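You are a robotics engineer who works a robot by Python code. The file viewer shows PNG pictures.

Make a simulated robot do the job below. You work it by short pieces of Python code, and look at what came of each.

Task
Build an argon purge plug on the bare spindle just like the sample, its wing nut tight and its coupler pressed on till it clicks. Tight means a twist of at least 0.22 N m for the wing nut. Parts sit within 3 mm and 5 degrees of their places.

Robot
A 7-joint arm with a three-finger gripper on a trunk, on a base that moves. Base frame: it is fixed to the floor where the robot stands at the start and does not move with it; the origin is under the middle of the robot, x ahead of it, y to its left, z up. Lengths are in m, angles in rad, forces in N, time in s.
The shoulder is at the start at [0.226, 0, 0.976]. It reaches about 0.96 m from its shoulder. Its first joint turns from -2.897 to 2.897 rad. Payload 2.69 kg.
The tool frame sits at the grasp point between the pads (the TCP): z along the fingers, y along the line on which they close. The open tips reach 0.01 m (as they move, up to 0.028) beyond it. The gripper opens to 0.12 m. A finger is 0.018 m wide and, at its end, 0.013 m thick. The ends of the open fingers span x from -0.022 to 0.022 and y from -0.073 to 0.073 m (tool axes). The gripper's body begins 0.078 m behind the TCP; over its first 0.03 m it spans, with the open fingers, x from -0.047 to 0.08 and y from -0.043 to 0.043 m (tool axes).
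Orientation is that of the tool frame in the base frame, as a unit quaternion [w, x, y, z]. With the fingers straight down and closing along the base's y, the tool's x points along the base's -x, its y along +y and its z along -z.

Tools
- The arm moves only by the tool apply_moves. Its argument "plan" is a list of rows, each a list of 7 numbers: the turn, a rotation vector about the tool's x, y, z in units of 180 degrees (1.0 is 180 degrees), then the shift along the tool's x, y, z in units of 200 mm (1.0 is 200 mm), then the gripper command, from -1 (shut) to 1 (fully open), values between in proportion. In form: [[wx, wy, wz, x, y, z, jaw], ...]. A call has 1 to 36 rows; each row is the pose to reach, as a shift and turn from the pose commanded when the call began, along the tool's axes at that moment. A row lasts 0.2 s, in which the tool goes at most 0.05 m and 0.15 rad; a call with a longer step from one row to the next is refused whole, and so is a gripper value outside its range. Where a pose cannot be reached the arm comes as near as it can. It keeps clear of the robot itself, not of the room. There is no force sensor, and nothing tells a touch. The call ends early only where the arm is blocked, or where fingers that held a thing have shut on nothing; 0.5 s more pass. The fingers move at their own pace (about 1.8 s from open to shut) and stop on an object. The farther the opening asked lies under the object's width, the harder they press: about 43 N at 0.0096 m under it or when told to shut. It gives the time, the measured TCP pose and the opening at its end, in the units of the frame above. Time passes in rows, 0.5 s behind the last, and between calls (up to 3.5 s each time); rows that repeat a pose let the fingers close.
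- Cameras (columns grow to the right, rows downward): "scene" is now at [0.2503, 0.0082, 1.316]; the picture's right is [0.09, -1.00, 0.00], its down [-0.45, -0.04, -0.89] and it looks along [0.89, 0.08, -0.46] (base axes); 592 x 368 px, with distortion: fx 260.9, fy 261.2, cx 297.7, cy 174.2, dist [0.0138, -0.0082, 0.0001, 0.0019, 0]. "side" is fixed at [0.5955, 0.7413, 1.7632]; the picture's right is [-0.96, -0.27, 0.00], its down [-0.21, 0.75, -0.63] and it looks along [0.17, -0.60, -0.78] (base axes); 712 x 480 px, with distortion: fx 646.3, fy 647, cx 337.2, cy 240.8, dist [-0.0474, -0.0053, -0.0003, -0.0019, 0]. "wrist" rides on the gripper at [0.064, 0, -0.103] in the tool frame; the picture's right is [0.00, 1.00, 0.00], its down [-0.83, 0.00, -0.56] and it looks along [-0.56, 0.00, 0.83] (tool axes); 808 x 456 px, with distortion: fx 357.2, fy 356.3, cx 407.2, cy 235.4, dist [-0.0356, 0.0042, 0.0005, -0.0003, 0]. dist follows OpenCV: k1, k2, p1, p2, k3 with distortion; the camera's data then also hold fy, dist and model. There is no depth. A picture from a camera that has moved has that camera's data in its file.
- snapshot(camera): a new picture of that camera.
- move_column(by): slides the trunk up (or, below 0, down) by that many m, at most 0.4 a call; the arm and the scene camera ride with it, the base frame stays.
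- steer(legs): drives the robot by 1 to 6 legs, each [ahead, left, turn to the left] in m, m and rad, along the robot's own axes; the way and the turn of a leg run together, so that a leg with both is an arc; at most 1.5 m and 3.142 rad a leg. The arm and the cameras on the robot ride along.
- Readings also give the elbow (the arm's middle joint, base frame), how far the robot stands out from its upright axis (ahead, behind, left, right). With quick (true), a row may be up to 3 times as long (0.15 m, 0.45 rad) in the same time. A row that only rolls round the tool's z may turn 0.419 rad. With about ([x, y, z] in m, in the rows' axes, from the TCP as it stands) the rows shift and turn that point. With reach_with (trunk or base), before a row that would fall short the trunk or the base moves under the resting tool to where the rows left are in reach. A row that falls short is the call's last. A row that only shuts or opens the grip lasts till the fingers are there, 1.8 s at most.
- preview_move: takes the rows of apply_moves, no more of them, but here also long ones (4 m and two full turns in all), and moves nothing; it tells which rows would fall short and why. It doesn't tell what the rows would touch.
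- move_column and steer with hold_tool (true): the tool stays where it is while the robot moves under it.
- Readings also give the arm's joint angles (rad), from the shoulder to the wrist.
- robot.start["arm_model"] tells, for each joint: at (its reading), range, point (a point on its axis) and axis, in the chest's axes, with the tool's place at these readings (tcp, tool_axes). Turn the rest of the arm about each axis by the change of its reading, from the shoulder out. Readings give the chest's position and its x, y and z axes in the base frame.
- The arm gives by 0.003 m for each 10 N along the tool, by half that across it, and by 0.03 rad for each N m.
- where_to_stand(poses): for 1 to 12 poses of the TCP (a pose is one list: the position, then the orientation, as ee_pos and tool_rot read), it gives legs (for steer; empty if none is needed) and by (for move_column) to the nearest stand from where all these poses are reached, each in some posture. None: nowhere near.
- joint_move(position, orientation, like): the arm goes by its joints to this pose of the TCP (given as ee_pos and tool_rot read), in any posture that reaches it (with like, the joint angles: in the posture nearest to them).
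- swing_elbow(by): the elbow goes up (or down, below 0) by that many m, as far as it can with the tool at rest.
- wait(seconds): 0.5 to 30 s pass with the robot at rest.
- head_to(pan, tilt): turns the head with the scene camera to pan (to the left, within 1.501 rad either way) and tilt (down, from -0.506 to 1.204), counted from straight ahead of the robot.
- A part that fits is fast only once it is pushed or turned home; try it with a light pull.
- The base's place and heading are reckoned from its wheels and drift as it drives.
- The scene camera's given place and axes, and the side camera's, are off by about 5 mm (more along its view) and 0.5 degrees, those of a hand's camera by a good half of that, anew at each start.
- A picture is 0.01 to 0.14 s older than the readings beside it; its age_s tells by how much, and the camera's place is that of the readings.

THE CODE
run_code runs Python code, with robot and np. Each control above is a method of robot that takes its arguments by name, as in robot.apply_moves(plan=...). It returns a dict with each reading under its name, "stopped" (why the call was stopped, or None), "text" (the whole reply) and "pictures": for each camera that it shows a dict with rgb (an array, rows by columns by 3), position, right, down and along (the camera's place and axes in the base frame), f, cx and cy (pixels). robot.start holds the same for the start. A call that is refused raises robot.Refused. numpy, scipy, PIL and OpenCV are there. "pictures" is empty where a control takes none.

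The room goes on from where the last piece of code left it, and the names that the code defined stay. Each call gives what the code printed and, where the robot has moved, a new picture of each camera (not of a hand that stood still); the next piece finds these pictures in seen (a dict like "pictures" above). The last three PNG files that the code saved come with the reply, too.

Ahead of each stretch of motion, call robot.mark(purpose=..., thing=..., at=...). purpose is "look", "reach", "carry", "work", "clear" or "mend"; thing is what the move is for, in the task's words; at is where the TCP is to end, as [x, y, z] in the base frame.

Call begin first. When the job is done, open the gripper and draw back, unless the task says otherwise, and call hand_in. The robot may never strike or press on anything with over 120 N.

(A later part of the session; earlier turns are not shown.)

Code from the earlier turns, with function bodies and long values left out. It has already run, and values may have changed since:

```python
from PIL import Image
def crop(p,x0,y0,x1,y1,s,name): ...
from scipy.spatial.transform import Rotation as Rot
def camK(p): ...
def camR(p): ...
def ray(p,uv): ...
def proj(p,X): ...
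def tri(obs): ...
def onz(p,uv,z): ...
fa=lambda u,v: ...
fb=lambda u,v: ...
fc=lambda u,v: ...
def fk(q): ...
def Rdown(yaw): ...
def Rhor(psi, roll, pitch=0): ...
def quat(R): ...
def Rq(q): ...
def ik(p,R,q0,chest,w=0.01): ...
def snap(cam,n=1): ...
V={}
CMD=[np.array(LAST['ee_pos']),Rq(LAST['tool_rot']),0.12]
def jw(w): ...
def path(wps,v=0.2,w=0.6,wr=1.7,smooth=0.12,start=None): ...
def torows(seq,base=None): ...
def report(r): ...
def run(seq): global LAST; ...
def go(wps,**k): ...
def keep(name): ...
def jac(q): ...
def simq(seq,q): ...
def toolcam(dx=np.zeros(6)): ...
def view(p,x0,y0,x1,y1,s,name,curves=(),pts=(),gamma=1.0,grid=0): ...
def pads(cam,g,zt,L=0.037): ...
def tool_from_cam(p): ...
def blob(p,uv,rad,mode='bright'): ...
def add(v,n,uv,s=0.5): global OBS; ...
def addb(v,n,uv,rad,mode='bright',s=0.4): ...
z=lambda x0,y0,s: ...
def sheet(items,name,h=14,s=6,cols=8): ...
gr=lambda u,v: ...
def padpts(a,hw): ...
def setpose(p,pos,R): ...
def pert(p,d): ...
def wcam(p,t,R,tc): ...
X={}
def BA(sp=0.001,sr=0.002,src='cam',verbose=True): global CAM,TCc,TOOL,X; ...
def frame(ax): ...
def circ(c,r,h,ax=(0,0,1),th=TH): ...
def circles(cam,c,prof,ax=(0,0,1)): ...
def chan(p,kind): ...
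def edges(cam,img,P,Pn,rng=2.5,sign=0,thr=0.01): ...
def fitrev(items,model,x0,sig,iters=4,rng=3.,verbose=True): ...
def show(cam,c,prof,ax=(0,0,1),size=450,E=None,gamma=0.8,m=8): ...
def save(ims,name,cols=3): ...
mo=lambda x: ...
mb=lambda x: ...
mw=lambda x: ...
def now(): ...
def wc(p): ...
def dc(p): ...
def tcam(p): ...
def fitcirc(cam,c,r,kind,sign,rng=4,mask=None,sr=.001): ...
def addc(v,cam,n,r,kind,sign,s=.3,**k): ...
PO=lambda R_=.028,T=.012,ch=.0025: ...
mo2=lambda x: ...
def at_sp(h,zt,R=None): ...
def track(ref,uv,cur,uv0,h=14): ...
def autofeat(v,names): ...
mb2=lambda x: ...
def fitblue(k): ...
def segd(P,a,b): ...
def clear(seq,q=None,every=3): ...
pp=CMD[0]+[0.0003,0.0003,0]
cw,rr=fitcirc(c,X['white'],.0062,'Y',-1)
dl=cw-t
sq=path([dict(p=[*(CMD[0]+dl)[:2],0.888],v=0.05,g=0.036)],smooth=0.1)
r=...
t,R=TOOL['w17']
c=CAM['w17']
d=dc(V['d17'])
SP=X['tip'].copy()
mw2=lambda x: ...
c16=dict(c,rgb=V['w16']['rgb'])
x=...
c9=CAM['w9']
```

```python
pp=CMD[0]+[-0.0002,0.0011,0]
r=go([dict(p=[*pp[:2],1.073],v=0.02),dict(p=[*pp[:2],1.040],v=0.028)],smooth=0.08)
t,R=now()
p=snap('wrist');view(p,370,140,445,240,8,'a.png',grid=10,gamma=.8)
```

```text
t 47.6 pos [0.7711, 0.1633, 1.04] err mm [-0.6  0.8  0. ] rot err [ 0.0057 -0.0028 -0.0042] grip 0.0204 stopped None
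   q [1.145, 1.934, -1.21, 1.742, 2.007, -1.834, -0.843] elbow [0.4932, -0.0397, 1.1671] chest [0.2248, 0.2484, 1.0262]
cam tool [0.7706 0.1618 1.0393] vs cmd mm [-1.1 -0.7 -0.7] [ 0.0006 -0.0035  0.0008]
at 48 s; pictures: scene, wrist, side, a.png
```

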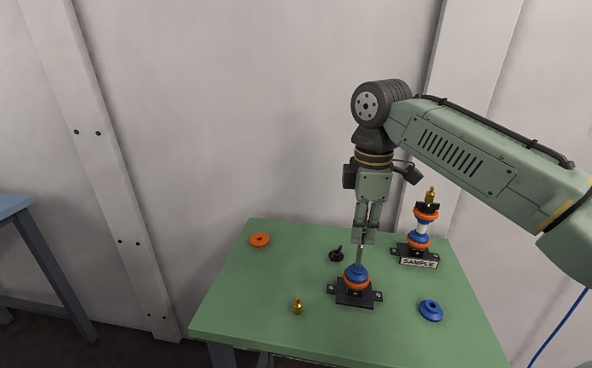

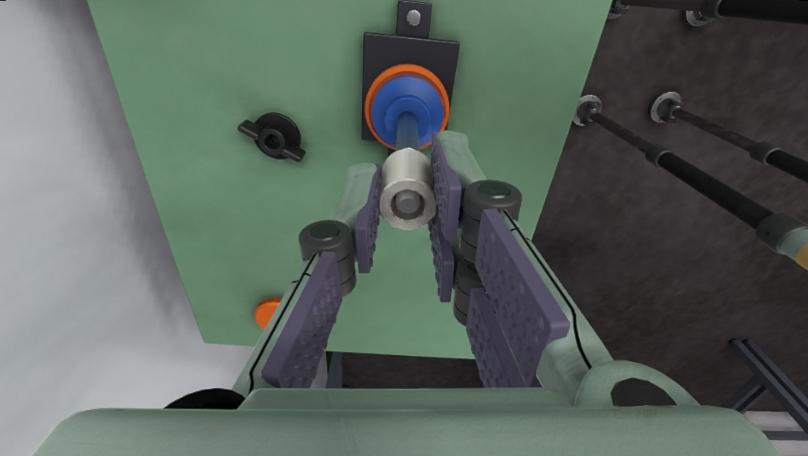

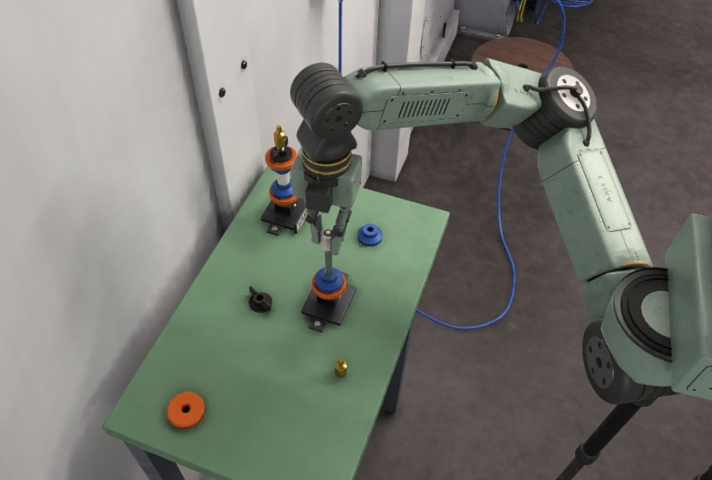

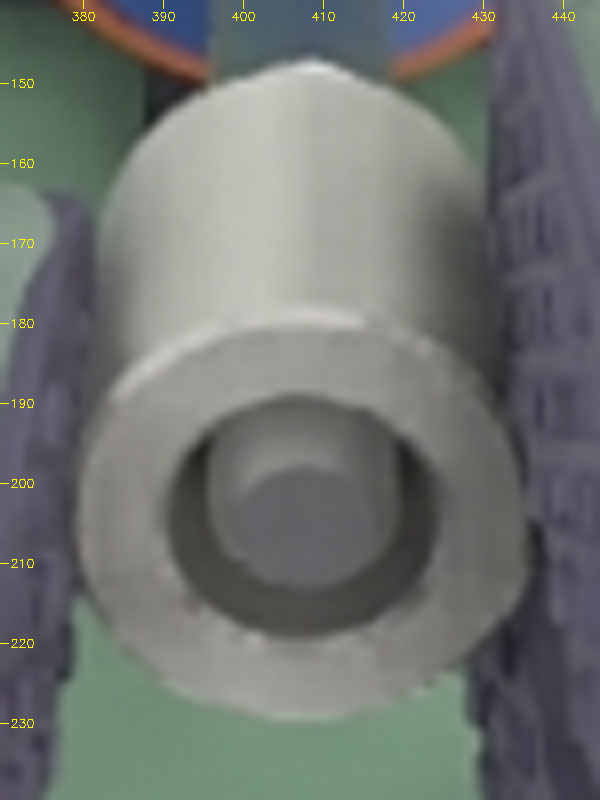

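```python
pp=CMD[0]+[0,0.0002,0]
r=go([dict(p=[*pp[:2],0.975],v=0.06),dict(p=[*pp[:2],0.9665],v=0.025)],smooth=0.1)
t,R=now()
for psi in(90,70):
    print('psi',psi)
    hd=np.array([np.cos(np.radians(psi)),np.sin(np.radians(psi)),0]);ph=np.r_[SP[:2],0.968]-0.014*hd
    sq=path([dict(p=[.771,.11,.99]),dict(p=[.739,.006,.96]),dict(p=[.739,.006,.89]),dict(p=[.745,.05,1.08]),dict(p=[.772,.162,1.08]),dict(p=[.772,.162,1.0])])
    q=clear(sq,every=6)
    sq=path([dict(p=ph,R=Rhor(psi,180)),dict(p=ph+[0,0,.10]),dict(R=Rhor(psi,270)),dict(R=Rhor(psi,360)),dict(p=ph),dict(p=[.77,.16,1.06],R=Rhor(psi,0,45)),dict(p=[.9,.37,1.0],R=Rdown(-90)),dict(p=[.922,.411,.878])],start=list(sq[-1]))
    clear(sq,q,every=4)
```

```text
t 49.7 pos [0.7708, 0.1635, 0.9688] err mm [-0.9  0.8  2.3] rot err [ 0.0028 -0.0057 -0.0057] grip 0.0204 stopped None
   q [1.169, 1.847, -1.307, 1.862, 1.913, -1.73, -0.81] elbow [0.4896, -0.0554, 1.1337] chest [0.2246, 0.2483, 1.0268]
cam tool [0.7721 0.1629 0.9682] vs cmd mm [0.4 0.2 1.7] [ 0.0001 -0.0039  0.0004]
psi 90
0 [0.772 0.16  0.968] [ 1.17  1.85 -1.31  1.85  1.91 -1.74 -0.83] e 0.0001 elbow [ 0.49 -0.06  1.13] wrist [0.77 0.16 1.2 ] [0.103 0.231]
6 [0.739 0.006 0.915] [ 1.46  1.72 -1.36  1.83  1.77 -1.74 -1.17] e 0.0001 elbow [ 0.4  -0.1   1.09] wrist [0.74 0.01 1.15] [0.165 0.17 ]
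12 [0.749 0.067 1.077] [ 1.31  1.95 -1.16  1.64  2.01 -1.92 -1.08] e 0.0001 elbow [ 0.44 -0.06  1.17] wrist [0.75 0.07 1.31] [0.232 0.255]
18 [0.772 0.162 1.   ] [ 1.17  1.91 -1.28  1.81  1.98 -1.76 -0.84] e 0.0001 elbow [ 0.49 -0.05  1.16] wrist [0.77 0.16 1.24] [0.135 0.245]
0 [0.772 0.162 1.   ] [ 1.17  1.9  -1.28  1.8   1.98 -1.75 -0.85] e 0.0001 elbow [ 0.49 -0.05  1.15] wrist [0.77 0.16 1.24] [0.134 0.244]
4 [0.772 0.158 0.991] [ 1.27  1.68 -1.2   1.74  2.13 -1.67 -0.96] e 0.0001 elbow [ 0.46 -0.08  1.08] wrist [0.77 0.06 1.2 ] [0.132 0.188]
8 [0.771 0.153 0.981] [ 1.32  1.42 -1.16  1.66  2.3  -1.62 -1.07] e 0.0001 elbow [ 0.44 -0.09  0.98] wrist [ 0.77 -0.03  1.13] [0.148 0.141]
12 [0.771 0.149 0.972] [ 1.34  1.15 -1.14  1.59  2.49 -1.59 -1.17] e 0.0001 elbow [ 0.43 -0.07  0.89] wrist [ 0.77 -0.08  1.02] [0.175 0.135]
16 [0.771 0.147 1.057] [ 1.3   1.17 -1.04  1.57  2.67 -1.53 -1.07] e 0.0001 elbow [ 0.44 -0.07  0.9 ] wrist [ 0.77 -0.09  1.06] [0.181 0.136]
20 [0.771 0.147 1.068] [ 1.34  1.27 -1.13  1.56  2.78 -1.49 -0.7 ] e 0.0001 elbow [ 0.44 -0.08  0.93] wrist [ 0.77 -0.09  1.07] [0.183 0.136]
24 [0.771 0.147 1.068] [ 1.37  1.34 -1.22  1.56  2.86 -1.47 -0.29] e 0.0001 elbow [ 0.43 -0.09  0.96] wrist [ 0.77 -0.09  1.07] [0.183 0.136]
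28 [0.771 0.147 1.068] [ 1.37  1.34 -1.22  1.56  2.86 -1.47  0.18] e 0.0001 elbow [ 0.43 -0.09  0.96] wrist [ 0.77 -0.09  1.07] [0.183 0.136]
32 [0.771 0.147 1.068] [ 1.37  1.34 -1.22  1.56  2.86 -1.47  0.66] e 0.0001 elbow [ 0.43 -0.09  0.96] wrist [ 0.77 -0.09  1.07] [0.183 0.136]
36 [0.771 0.147 1.068] [ 1.37  1.34 -1.22  1.56  2.86 -1.47  1.13] e 0.0001 elbow [ 0.43 -0.09  0.96] wrist [ 0.77 -0.09  1.07] [0.183 0.136]
40 [0.771 0.147 1.068] [ 1.37  1.34 -1.22  1.56  2.86 -1.47  1.6 ] e 0.0001 elbow [ 0.43 -0.09  0.96] wrist [ 0.77 -0.09  1.07] [0.183 0.136]
44 [0.771 0.147 1.012] [ 1.4   1.28 -1.31  1.57  2.82 -1.48  1.82] e 0.0001 elbow [ 0.42 -0.09  0.93] wrist [ 0.77 -0.09  1.01] [0.179 0.136]
48 [0.771 0.153 1.008] [ 1.4   1.48 -1.32  1.61  2.67 -1.48  1.87] e 0.0001 elbow [ 0.42 -0.1   1.  ] wrist [ 0.77 -0.07  1.09] [0.167 0.136]
52 [0.778 0.172 1.055] [ 1.32  1.82 -1.29  1.61  2.54 -1.53  2.01] e 0.0001 elbow [ 0.44 -0.08  1.12] wrist [0.78 0.01 1.23] [0.177 0.189]
56 [0.855 0.297 1.021] [ 0.86  2.09 -1.53  1.5   2.3  -1.47  2.24] e 0.0001 elbow [0.56 0.03 1.2 ] wrist [0.85 0.23 1.25] [0.194 0.289]
60 [0.911 0.391 0.938] [ 0.4   2.04 -1.82  1.27  2.09 -1.5   2.37] e 0.0001 elbow [0.64 0.15 1.18] wrist [0.91 0.39 1.17] [0.171 0.312]
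63 [0.922 0.411 0.878] [ 0.33  1.95 -1.88  1.25  2.04 -1.42  2.39] e 0.0001 elbow [0.66 0.17 1.15] wrist [0.92 0.41 1.11] [0.138 0.302]
psi 70
0 [0.772 0.16  0.968] [ 1.17  1.85 -1.31  1.85  1.91 -1.74 -0.83] e 0.0001 elbow [ 0.49 -0.06  1.13] wrist [0.77 0.16 1.2 ] [0.103 0.231]
6 [0.739 0.006 0.915] [ 1.46  1.72 -1.36  1.83  1.77 -1.74 -1.17] e 0.0001 elbow [ 0.4  -0.1   1.09] wrist [0.74 0.01 1.15] [0.165 0.17 ]
12 [0.749 0.067 1.077] [ 1.31  1.95 -1.16  1.64  2.01 -1.92 -1.08] e 0.0001 elbow [ 0.44 -0.06  1.17] wrist [0.75 0.07 1.31] [0.232 0.255]
18 [0.772 0.162 1.   ] [ 1.17  1.91 -1.28  1.81  1.98 -1.76 -0.84] e 0.0001 elbow [ 0.49 -0.05  1.16] wrist [0.77 0.16 1.24] [0.135 0.245]
0 [0.772 0.162 1.   ] [ 1.17  1.9  -1.28  1.81  1.98 -1.75 -0.84] e 0.0001 elbow [ 0.49 -0.05  1.15] wrist [0.77 0.16 1.24] [0.134 0.244]
4 [0.77  0.158 0.991] [ 1.32  1.68 -1.19  1.82  2.08 -1.6  -0.88] e 0.0001 elbow [ 0.45 -0.09  1.08] wrist [0.75 0.06 1.21] [0.132 0.201]
8 [0.769 0.154 0.982] [ 1.44  1.39 -1.15  1.84  2.2  -1.45 -0.93] e 0.0001 elbow [ 0.4  -0.1   0.97] wrist [ 0.72 -0.02  1.13] [0.147 0.178]
12 [0.767 0.15  0.972] [ 1.53  1.06 -1.15  1.86  2.31 -1.32 -1.01] e 0.0001 elbow [ 0.37 -0.07  0.86] wrist [ 0.7  -0.07  1.02] [0.174 0.19 ]
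16 [0.766 0.148 1.05 ] [ 1.5   1.05 -1.05  1.87  2.45 -1.21 -0.92] e 0.0001 elbow [ 0.38 -0.07  0.86] wrist [ 0.69 -0.07  1.05] [0.18  0.197]
20 [0.766 0.148 1.068] [ 1.54  1.15 -1.11  1.87  2.56 -1.15 -0.55] e 0.0001 elbow [ 0.37 -0.09  0.89] wrist [ 0.69 -0.07  1.07] [0.183 0.197]
24 [0.766 0.148 1.068] [ 1.58  1.25 -1.2   1.87  2.68 -1.1  -0.18] e 0.0001 elbow [ 0.35 -0.1   0.92] wrist [ 0.69 -0.07  1.07] [0.183 0.197]
28 [0.766 0.148 1.068] [ 1.62  1.35 -1.29  1.87  2.81 -1.06  0.18] e 0.0001 elbow [ 0.34 -0.11  0.96] wrist [ 0.69 -0.07  1.07] [0.183 0.197]
32 [0.766 0.148 1.068] [ 1.63  1.39 -1.32  1.87  2.86 -1.04  0.61] e 0.0001 elbow [ 0.34 -0.11  0.97] wrist [ 0.69 -0.07  1.07] [0.183 0.197]
36 [0.766 0.148 1.068] [ 1.63  1.39 -1.32  1.87  2.86 -1.04  1.08] e 0.0001 elbow [ 0.34 -0.11  0.97] wrist [ 0.69 -0.07  1.07] [0.183 0.197]
40 [0.766 0.148 1.068] [ 1.63  1.39 -1.32  1.87  2.86 -1.04  1.56] e 0.0001 elbow [ 0.34 -0.11  0.97] wrist [ 0.69 -0.07  1.07] [0.183 0.197]
44 [0.766 0.148 1.026] [ 1.65  1.34 -1.4   1.87  2.84 -1.05  1.83] e 0.0001 elbow [ 0.33 -0.11  0.95] wrist [ 0.69 -0.07  1.03] [0.179 0.197]
48 [0.768 0.152 1.003] [ 1.63  1.55 -1.43  1.89  2.73 -1.05  1.92] e 0.0001 elbow [ 0.34 -0.11  1.02] wrist [ 0.69 -0.06  1.07] [0.168 0.194]
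52 [0.773 0.165 1.055] [ 1.54  1.97 -1.37  1.81  2.66 -1.18  2.13] e 0.0001 elbow [ 0.37 -0.08  1.17] wrist [0.72 0.01 1.22] [0.18  0.217]
56 [0.84  0.274 1.027] [ 1.03  2.15 -1.52  1.63  2.39 -1.31  2.31] e 0.0001 elbow [0.51 0.01 1.22] wrist [0.82 0.19 1.25] [0.171 0.273]
60 [0.904 0.378 0.974] [ 0.43  2.1  -1.79  1.27  2.14 -1.54  2.34] e 0.0 elbow [0.62 0.15 1.2 ] wrist [0.9  0.38 1.21] [0.196 0.325]
64 [0.922 0.411 0.878] [ 0.33  1.96 -1.89  1.25  2.05 -1.41  2.39] e 0.0001 elbow [0.65 0.17 1.15] wrist [0.92 0.41 1.11] [0.14  0.304]
at 50 s; pictures: scene, wrist, side
```

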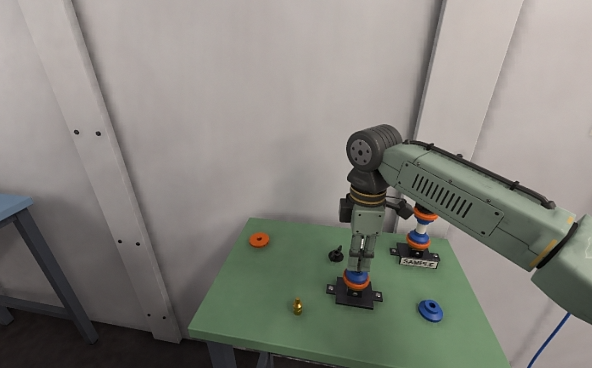

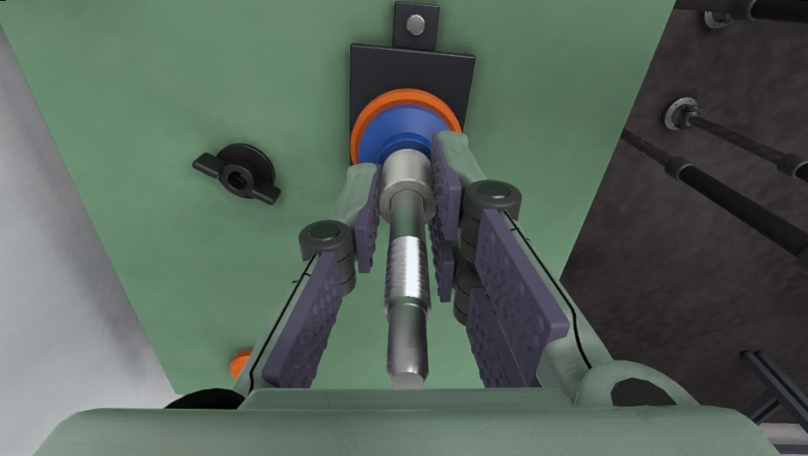

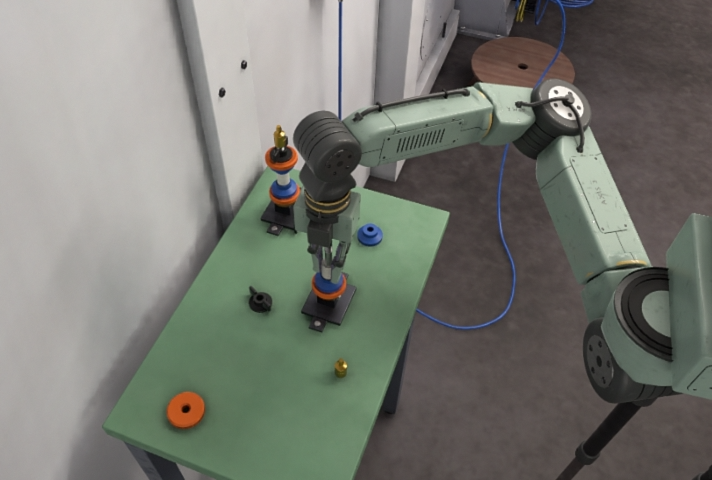

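```python
keep('18')
robot.mark(purpose='clear',thing='white spacer',at=list(map(float,CMD[0])))
run([(CMD[0],CMD[1],0.036)])
robot.mark(purpose='reach',thing='second blue cone',at=[0.7388,0.0058,0.890])
r=go([dict(p=[.770,.115,.985],v=0.12,g=0.046),dict(p=[.741,.015,.96]),dict(p=[.7392,.0063,.935],v=0.12),dict(p=[.7392,.0063,.912],v=0.08)],smooth=0.1)
t,R=now()
```

```text
t 50.5 pos [0.771, 0.1649, 0.966] err mm [-0.7  2.2 -0.5] rot err [ 0.0028 -0.0057 -0.0057] grip 0.0354 stopped None
   q [1.169, 1.845, -1.309, 1.866, 1.911, -1.728, -0.806] elbow [0.4876, -0.0582, 1.1294] chest [0.2249, 0.2484, 1.0266]
t 52.7 pos [0.7388, 0.0075, 0.9109] err mm [-0.4  1.2 -1.1] rot err [ 0.0028 -0.0028 -0.0057] grip 0.0446 stopped None
   q [1.471, 1.766, -1.407, 1.841, 1.806, -1.672, -1.169] elbow [0.3919, -0.0982, 1.1031] chest [0.2256, 0.2484, 1.0248]
cam tool [0.7386 0.0077 0.9113] vs cmd mm [-0.6  1.4 -0.7] [-0.0012 -0.0018 -0.0019]
at 53 s; pictures: scene, wrist, side
```

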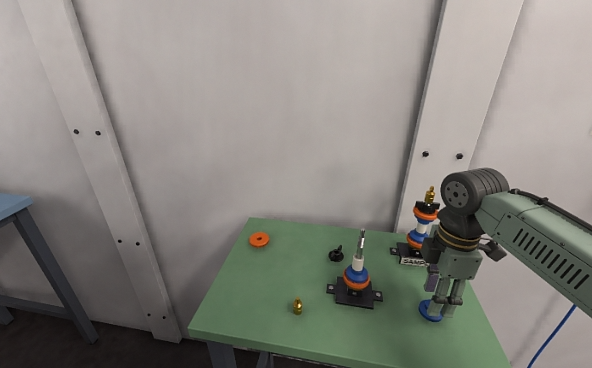

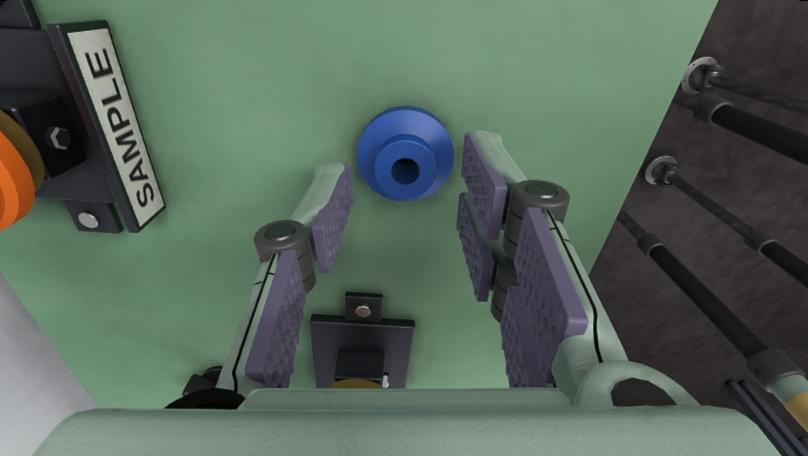

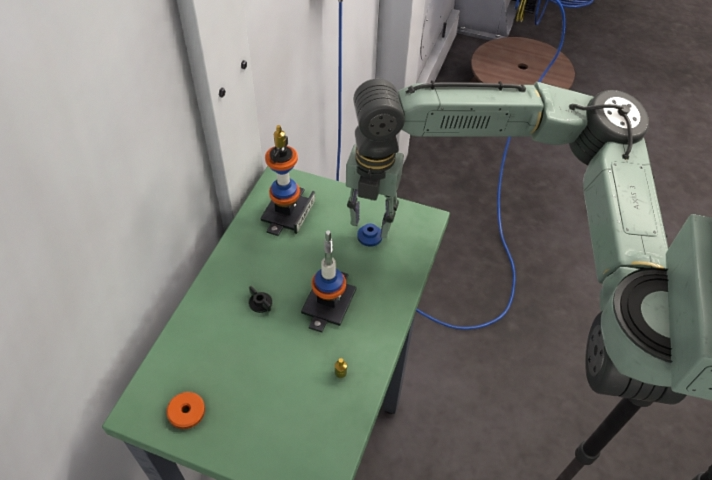

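```python
keep('19')
c=wc(V['w19']);t,R=tool_from_cam(V['w19'])
cw,rr=fitcirc(c,X['blueR'],.0062,'Y',-1);add('w19','blueR',proj(c,cw)[0],.3);dl=cw-t;print(cw,rr,dl)
autofeat('w19',['sc2','sc3'])
assert np.abs(dl[:2]).max()<0.003
sq=path([dict(p=[*(CMD[0]+dl*0.7)[:2],0.8902],v=0.045,g=0.042)],smooth=0.1)
sq.append((sq[-1][0],sq[-1][1],0.020))
r=run(sq);t,R=now()
Image.fromarray(snap('wrist')['rgb']).save('a.png')
if 0.025<r['grip_width']<0.029:
    robot.mark(purpose='carry',thing='second blue cone (onto the spindle, to regrip it from the side)',at=[0.771,0.161,1.002])
    r=go([dict(p=[0.740,0.010,0.93],v=0.12),dict(p=[0.756,0.09,1.09]),dict(p=[0.7719,0.1622,1.092],v=0.13),dict(p=[0.7719,0.1622,1.079],v=0.03)],smooth=0.1)
    t,R=now()
```

```text
[0.7391 0.0078 0.87  ] 0.006308515645434157 [ 0.0005  0.0001 -0.0414]
t 54.8 pos [0.7394, 0.0082, 0.8909] err mm [-0.1  1.8  0.7] rot err [ 0.0028 -0.0028 -0.0057] grip 0.0264 stopped None
   q [1.47, 1.737, -1.433, 1.854, 1.77, -1.651, -1.162] elbow [0.3948, -0.0992, 1.0881] chest [0.2254, 0.2485, 1.0249]
cam tool [0.7394 0.0077 0.8915] vs cmd mm [-0.2  1.3  1.3] [-0.0006 -0.003  -0.0009]
t 57.7 pos [0.7717, 0.1632, 1.0784] err mm [-0.2  1.  -0.6] rot err [ 0.0028 -0.0028 -0.0057] grip 0.0264 stopped None
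   q [1.155, 2.058, -1.225, 1.663, 2.107, -1.826, -0.901] elbow [0.4811, -0.0256, 1.2051] chest [0.2247, 0.2486, 1.0265]
cam tool [0.7725 0.1624 1.0784] vs cmd mm [ 0.6  0.2 -0.6] [-0.001  -0.0037 -0.0024]
at 58 s; pictures: scene, wrist, side, a.png
```

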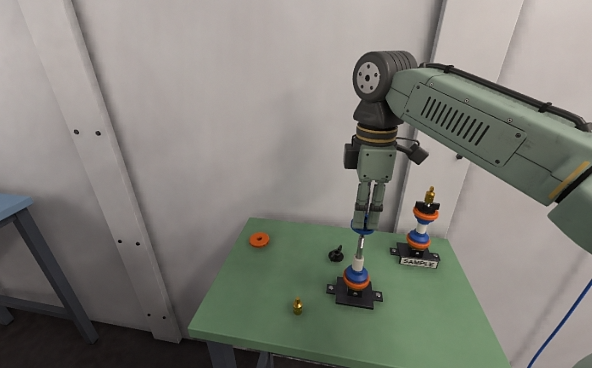

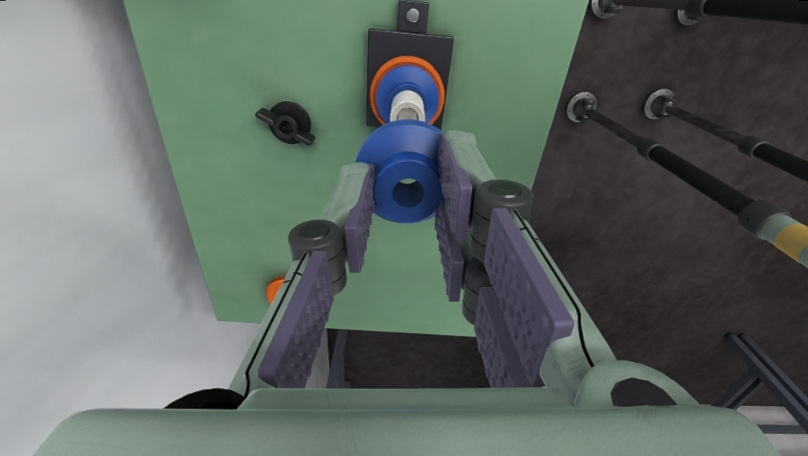

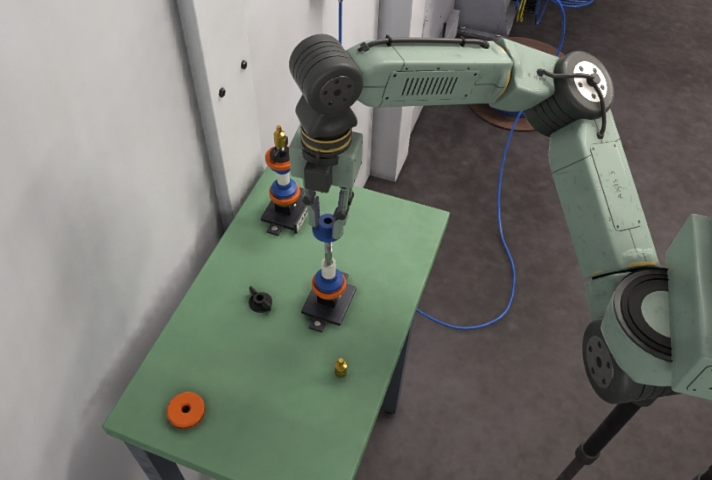

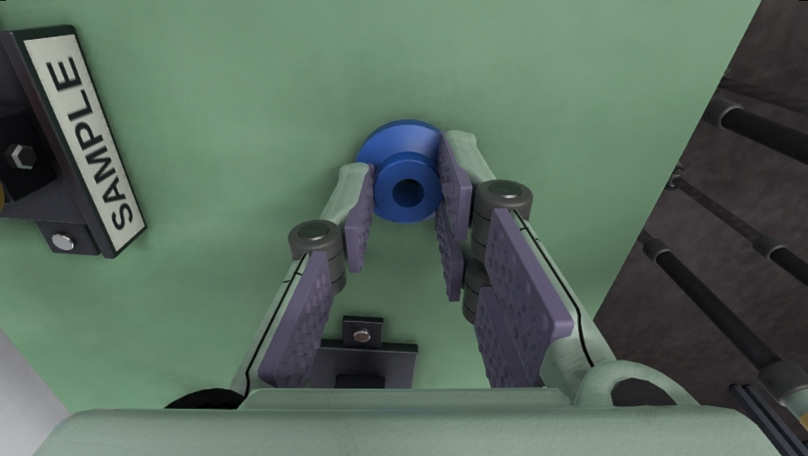

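```python
keep('20');autofeat('w20',['fl1','fl2','sc2','nut'])
BA(sp=.001,sr=.003,verbose=False);x=fitblue('20');SP=X['tip'].copy()
dl=SP-(x[:3]-0.011*np.array([x[3],x[4],1]))+[0.0002,0,0];print(dl)
assert np.abs(dl[:2]).max()<0.002
pp=CMD[0]+dl
r=go([dict(p=[*pp[:2],1.075],v=0.02),dict(p=[*pp[:2],1.050],v=0.025)],smooth=0.08)
t,R=now()
p=snap('wrist');view(p,370,140,445,240,8,'a.png',grid=10,gamma=.8)
```

```text
w20 nut [1.3 0.4 0. ] 6.14
cost 40.17119972457775 227
fit [ 771.03  162.12 1058.52  -17.34  -25.48   22.71] sd [0.04 0.07 0.12 4.48 4.4  0.24] med 0.33 348
in tool [0.0003 0.0008 0.0196] tool [0.7718 0.1624 1.0781] delta [ 0.     -0.0012 -0.0276]
[ 0.0001 -0.0015 -0.0166]
t 59.6 pos [0.772, 0.1605, 1.048] err mm [ 0.  -0.2 -2. ] rot err [ 0.0028 -0.0028 -0.0057] grip 0.0264 stopped None
   q [1.173, 2.021, -1.257, 1.724, 2.075, -1.777, -0.887] elbow [0.4827, -0.0307, 1.1922] chest [0.2247, 0.2486, 1.0267]
cam tool [0.7729 0.1611 1.0492] vs cmd mm [ 1.   0.4 -0.8] [-0.0005 -0.0035 -0.0008]
at 60 s; pictures: scene, wrist, side, a.png
```

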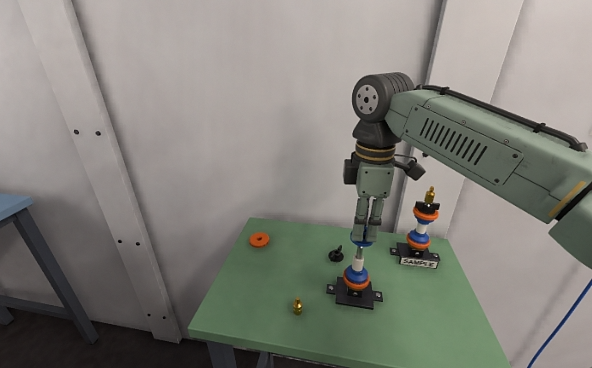

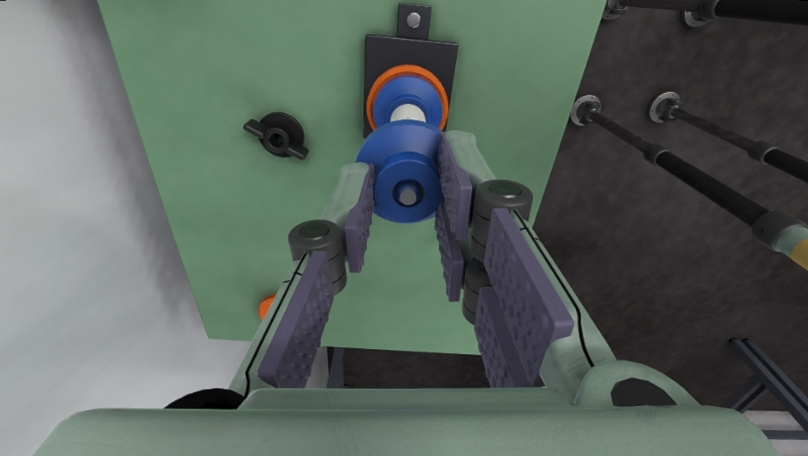

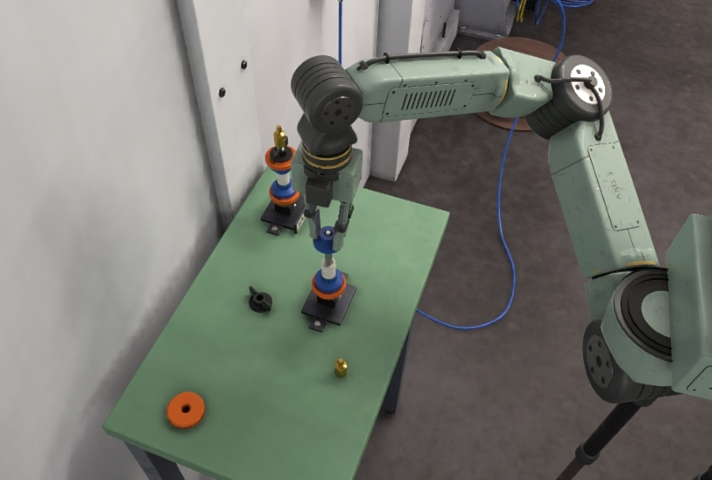

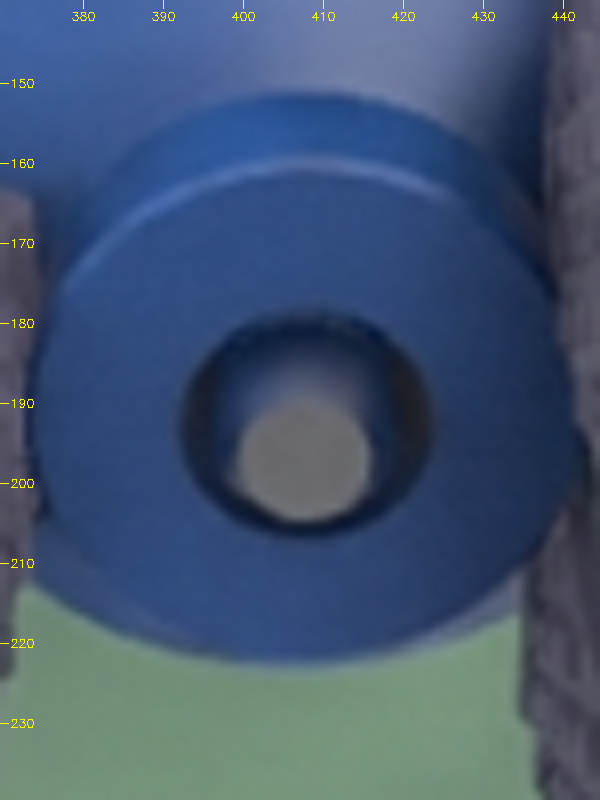

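```python
pp=CMD[0]+[0,0.0006,0]
r=go([dict(p=[*pp[:2],1.04],v=0.04),dict(p=[*pp[:2],1.01],v=0.05),dict(p=[*pp[:2],1.0028],v=0.025)],smooth=0.1)
t,R=now()
scd=np.r_[np.array(CAM['s2']['position'])-V['s2']['position'],Rot.from_matrix(camR(CAM['s2']).T@camR(V['s2'])).as_rotvec()]
def sc_(p): return pert(p,scd)
s=sc_(V['s20']);t,R=TOOL['w20']
box=[[0.1,0,-0.078],[0.1,0,-0.15],[0.08,0,-0.15],[0.08,0,-0.078],[0.1,0,-0.078]]
view(s,335,120,450,245,8,'a.png',[proj(s,np.array(box)@R.T+t)])
PSI=80;hd=np.array([np.cos(np.radians(PSI)),np.sin(np.radians(PSI)),0]);ph=np.r_[SP[:2],0.971]-0.014*hd
sq=path([dict(p=ph,R=Rhor(PSI,180))])
print(robot.preview_move(plan=torows(sq))['text'])
print(robot.preview_move(plan=torows([(ph,Rhor(PSI,180),.06),(ph+[0,0,.09],Rhor(PSI,180),.06)]+[(ph+[0,0,.09],Rhor(PSI,a),.06) for a in(210,240,270,300,330,355)]))['text'])
```

```text
t 61.4 pos [0.7708, 0.163, 1.0006] err mm [-1.2  1.7 -2.2] rot err [-0.     -0.0028 -0.0057] grip 0.0264 stopped None
   q [1.185, 1.963, -1.312, 1.812, 2.016, -1.705, -0.855] elbow [0.4805, -0.0409, 1.1723] chest [0.2257, 0.2481, 1.0268]
cam tool [0.7712 0.1623 1.0021] vs cmd mm [-0.8  0.9 -0.7] [-0.0004 -0.004  -0.0007]
every row is in reach
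would fall short: row 8 (row 8: joint 7 at its end (1 is at the shoulder); short by 0.0 m and 0.82 rad; another posture of the arm reaches the last pose; with reach_with the robot looks for a place from which the rows are in reach)
at 61 s; pictures: scene, wrist, side, a.png
```

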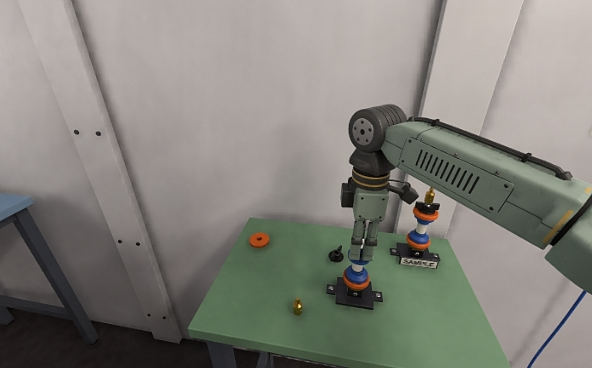

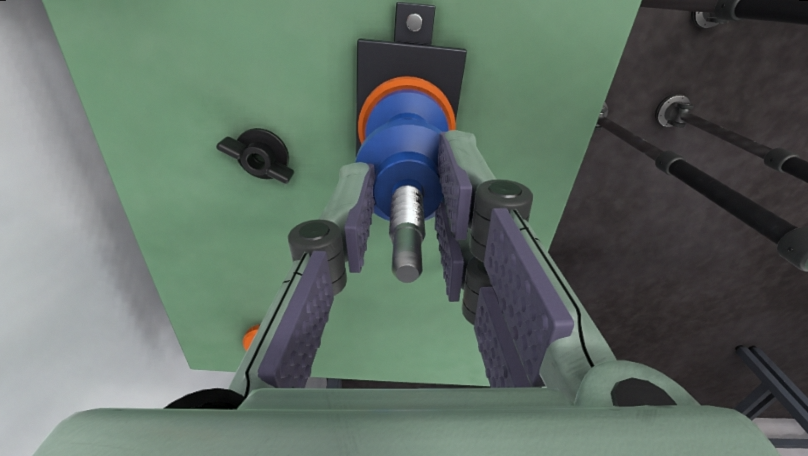

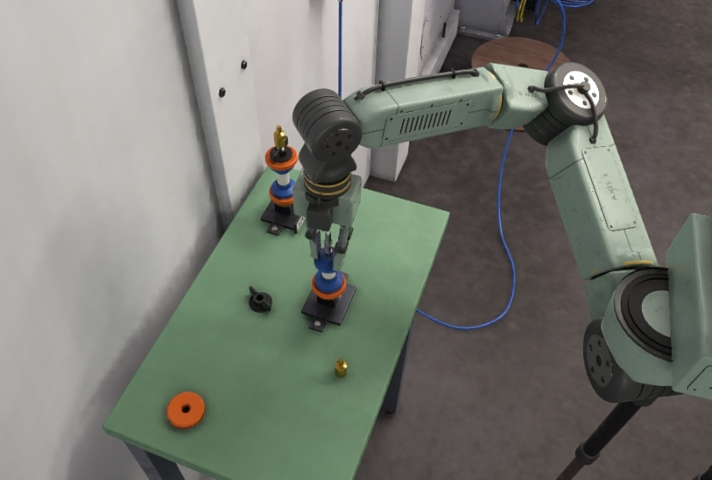

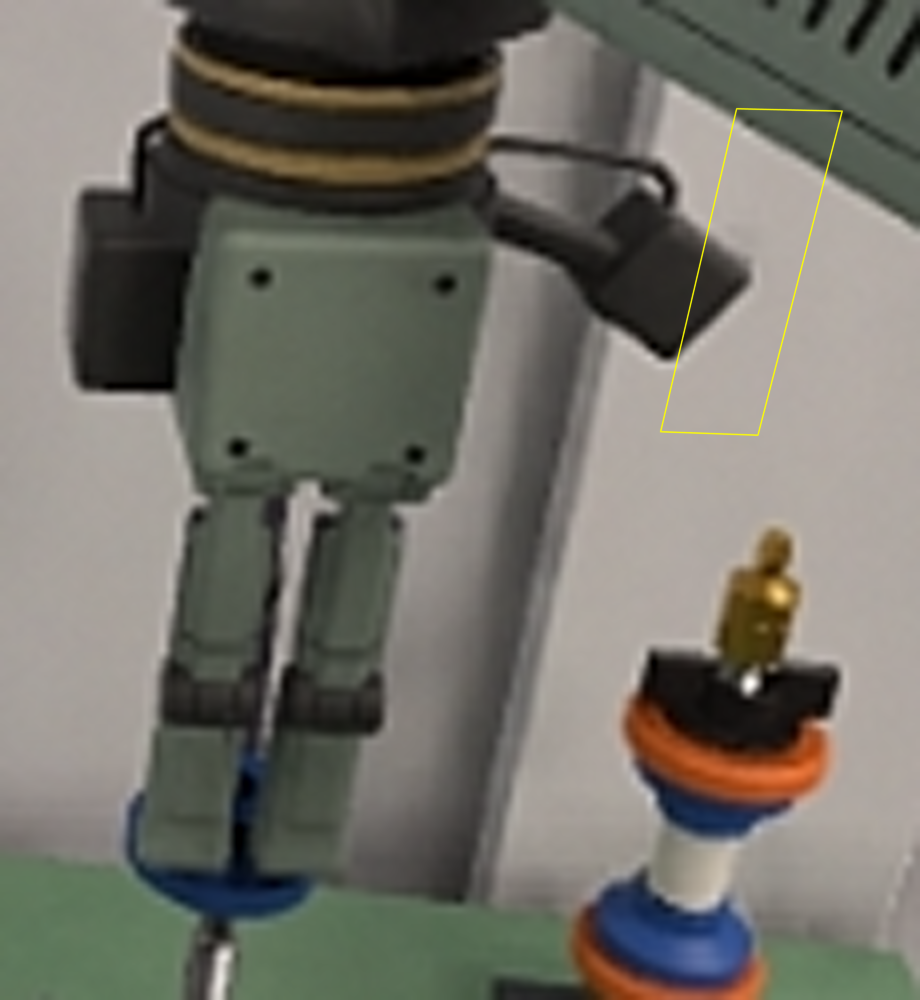

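```python
def torows(seq,base=None):
    p0,R0,_=base or CMD;prev=np.zeros(3);rows=[]
    for p,R,g in seq:
        rv=Rot.from_matrix(R0.T@R).as_rotvec();n=np.linalg.norm(rv)
        if n>1e-6:
            rv=min([rv*(1+k*2*np.pi/n) for k in(-1,0,1)],key=lambda a:np.linalg.norm(a-prev))
        prev=rv;rows.append([float(a) for a in np.r_[rv/np.pi,R0.T@(p-p0)/0.2,jw(g)]])
    return rows
ph=np.r_[SP[:2],0.9708]-0.016*hd
pv=robot.preview_move(plan=torows([(ph,Rhor(PSI,180),.06),(ph+[0,0,.09],Rhor(PSI,180),.06)]+[(ph+[0,0,.09],Rhor(PSI,a),.06) for a in(210,240,270,300,330,360)]))['text'];print(pv)
if pv.startswith('every'):
    robot.mark(purpose='reach',thing='second blue cone (side grip on its rim)',at=list(map(float,ph)))
    sq=[(CMD[0],CMD[1],0.045)]
    sq+=path([dict(p=CMD[0]+[0,-.005,-0.002],R=Rhor(87,180,62),g=0.068),dict(p=ph,R=Rhor(PSI,180),g=0.064)],w=0.55,start=list(sq[0]))
    r=run(sq);t,R=now()
```

```text
every row is in reach
t 65.9 pos [0.7678, 0.1464, 0.9698] err mm [-0.5  1.2 -1. ] rot err [-0.0003 -0.004  -0.0057] grip 0.0638 stopped None
   q [1.477, 1.016, -1.19, 1.714, 2.522, -1.395, -1.169] elbow [0.3849, -0.0582, 0.8457] chest [0.2258, 0.2483, 1.0253]
cam tool [0.767  0.1444 0.9685] vs cmd mm [-1.3 -0.8 -2.3] [-0.005  -0.0074 -0.0025]
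at 66 s; pictures: scene, wrist, side
```

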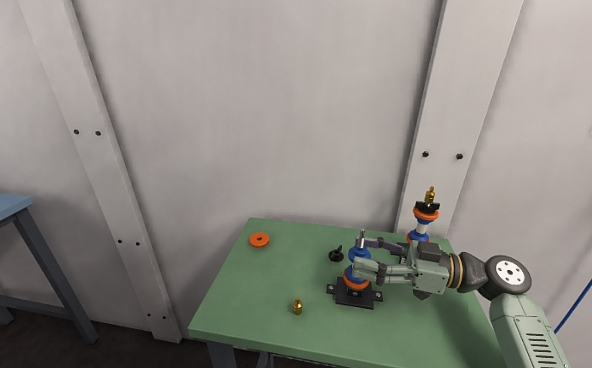

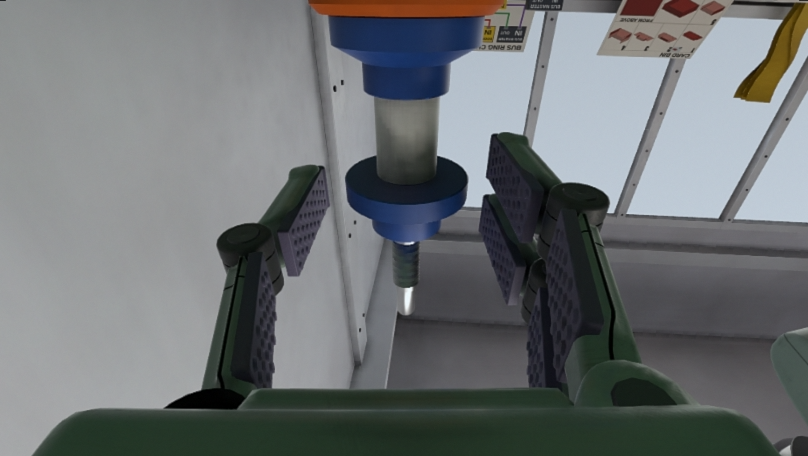

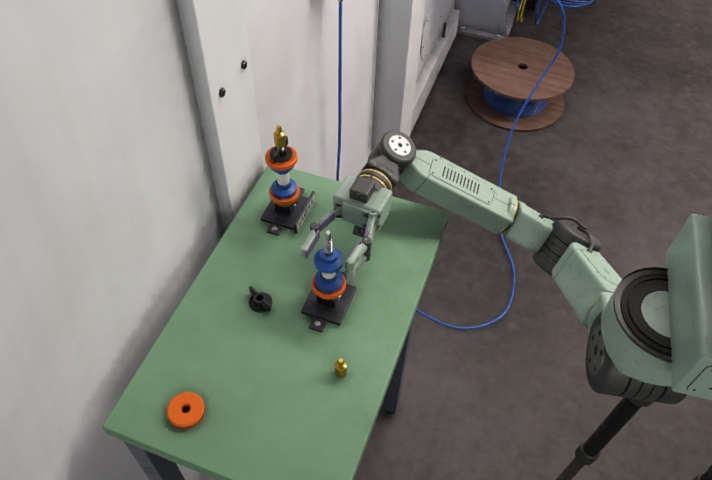

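```python
keep('21');c=wc(V['w21']);t,R=tool_from_cam(V['w21'])
m3=lambda x:(x[:3],[(.023,0),(.023,x[5]),(.014,.0135),(.014,x[6])],(x[3],x[4],1))
x,E=fitrev([(c,'Y',-1,[0,1,2,3],'sil',lambda e:(np.abs(e[:,0]-406)>35)|((e[:,1]>226)&(np.abs(e[:,0]-406)>15))),(c,'lum',-1,[0],'all',lambda e:e[:,1]>190)],m3,[*SP[:2],.9594,0,0,.008,.0225],[.003,.003,.003,.005,.005,.001,.001],rng=4)
print('in tool',R.T@(x[:3]-t),'tool',t)
view(V['w21'],290,0,540,330,4,'a.png',circles(c,*m3(x)),gamma=.6,grid=20)
```

```text
fit [770.13 163.09 959.96  -1.84   5.1    7.64  21.32] sd [0.06 0.25 0.11 2.03 2.79 0.1  0.14] med 0.18 155
in tool [0.0085 0.0003 0.019 ] tool [0.767  0.1444 0.9685]
at 66 s; pictures: a.png
```

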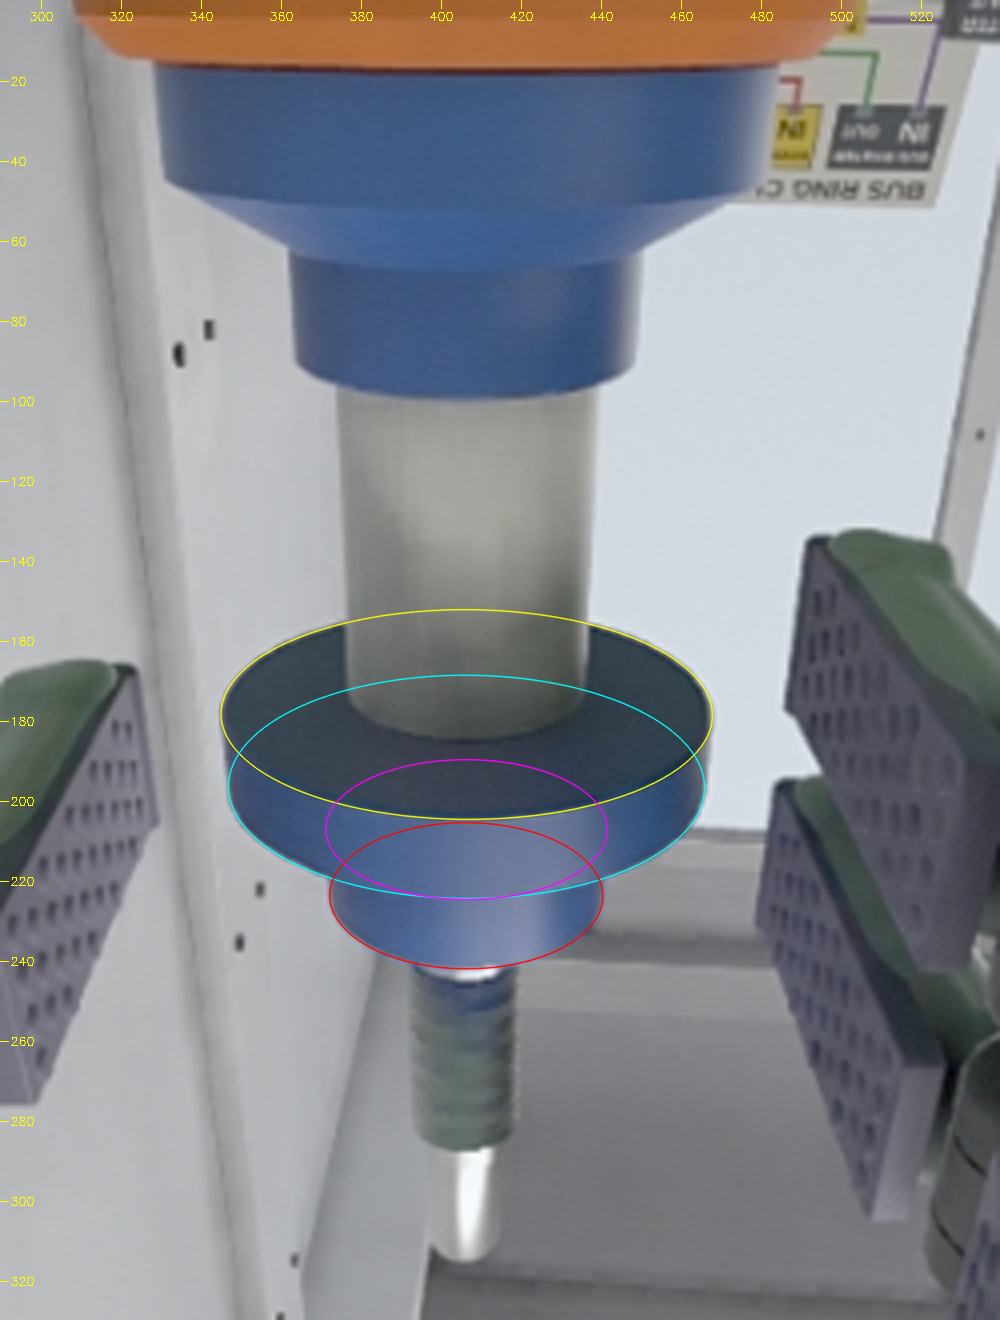

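```python
p1=CMD[0]+0.002*hd+[0,0,0.002]
r=run([((CMD[0]+p1)/2,CMD[1],0.060),(p1,CMD[1],0.055),(p1,CMD[1],0.039)]);t,R=now()
p=snap('wrist');c=wc(p)
x,E=fitrev([(c,'Y',-1,[0,1,2,3],'sil',lambda e:((np.abs(e[:,0]-406)>35)&(np.abs(e[:,0]-406)<50))|((e[:,1]>222)&(np.abs(e[:,0]-406)>15))),(c,'lum',-1,[0],'all',lambda e:e[:,1]>186)],m3,[*(t+R@[0.0105,0,0.017]),0,0,.00764,.0213],[.003,.003,.003,.03,.03,.0001,.0001],rng=4)
print('in tool',R.T@(x[:3]-t),'axis',R.T@[x[3],x[4],1])
view(p,290,80,540,330,4,'a.png',circles(c,*m3(x)),gamma=.6,grid=20)
```

```text
t 67.2 pos [0.7681, 0.1484, 0.9712] err mm [-0.5  1.2 -1.6] rot err [-0.0022 -0.0018 -0.0017] grip 0.0451 stopped None
   q [1.473, 1.018, -1.187, 1.721, 2.522, -1.389, -1.161] elbow [0.3908, -0.0611, 0.8471] chest [0.2258, 0.2483, 1.0253]
cam tool [0.7674 0.1468 0.9696] vs cmd mm [-1.2 -0.3 -3.2] [-0.0051 -0.0056 -0.001 ]
fit [770.45 163.27 958.34  -0.95   4.54   7.61  21.31] sd [0.07 0.3  0.16 2.46 2.53 0.07 0.09] med 0.17 103
in tool [ 0.0112 -0.      0.0167] axis [-1.     -0.0047  0.0002]
at 67 s; pictures: scene, wrist, side, a.png
```

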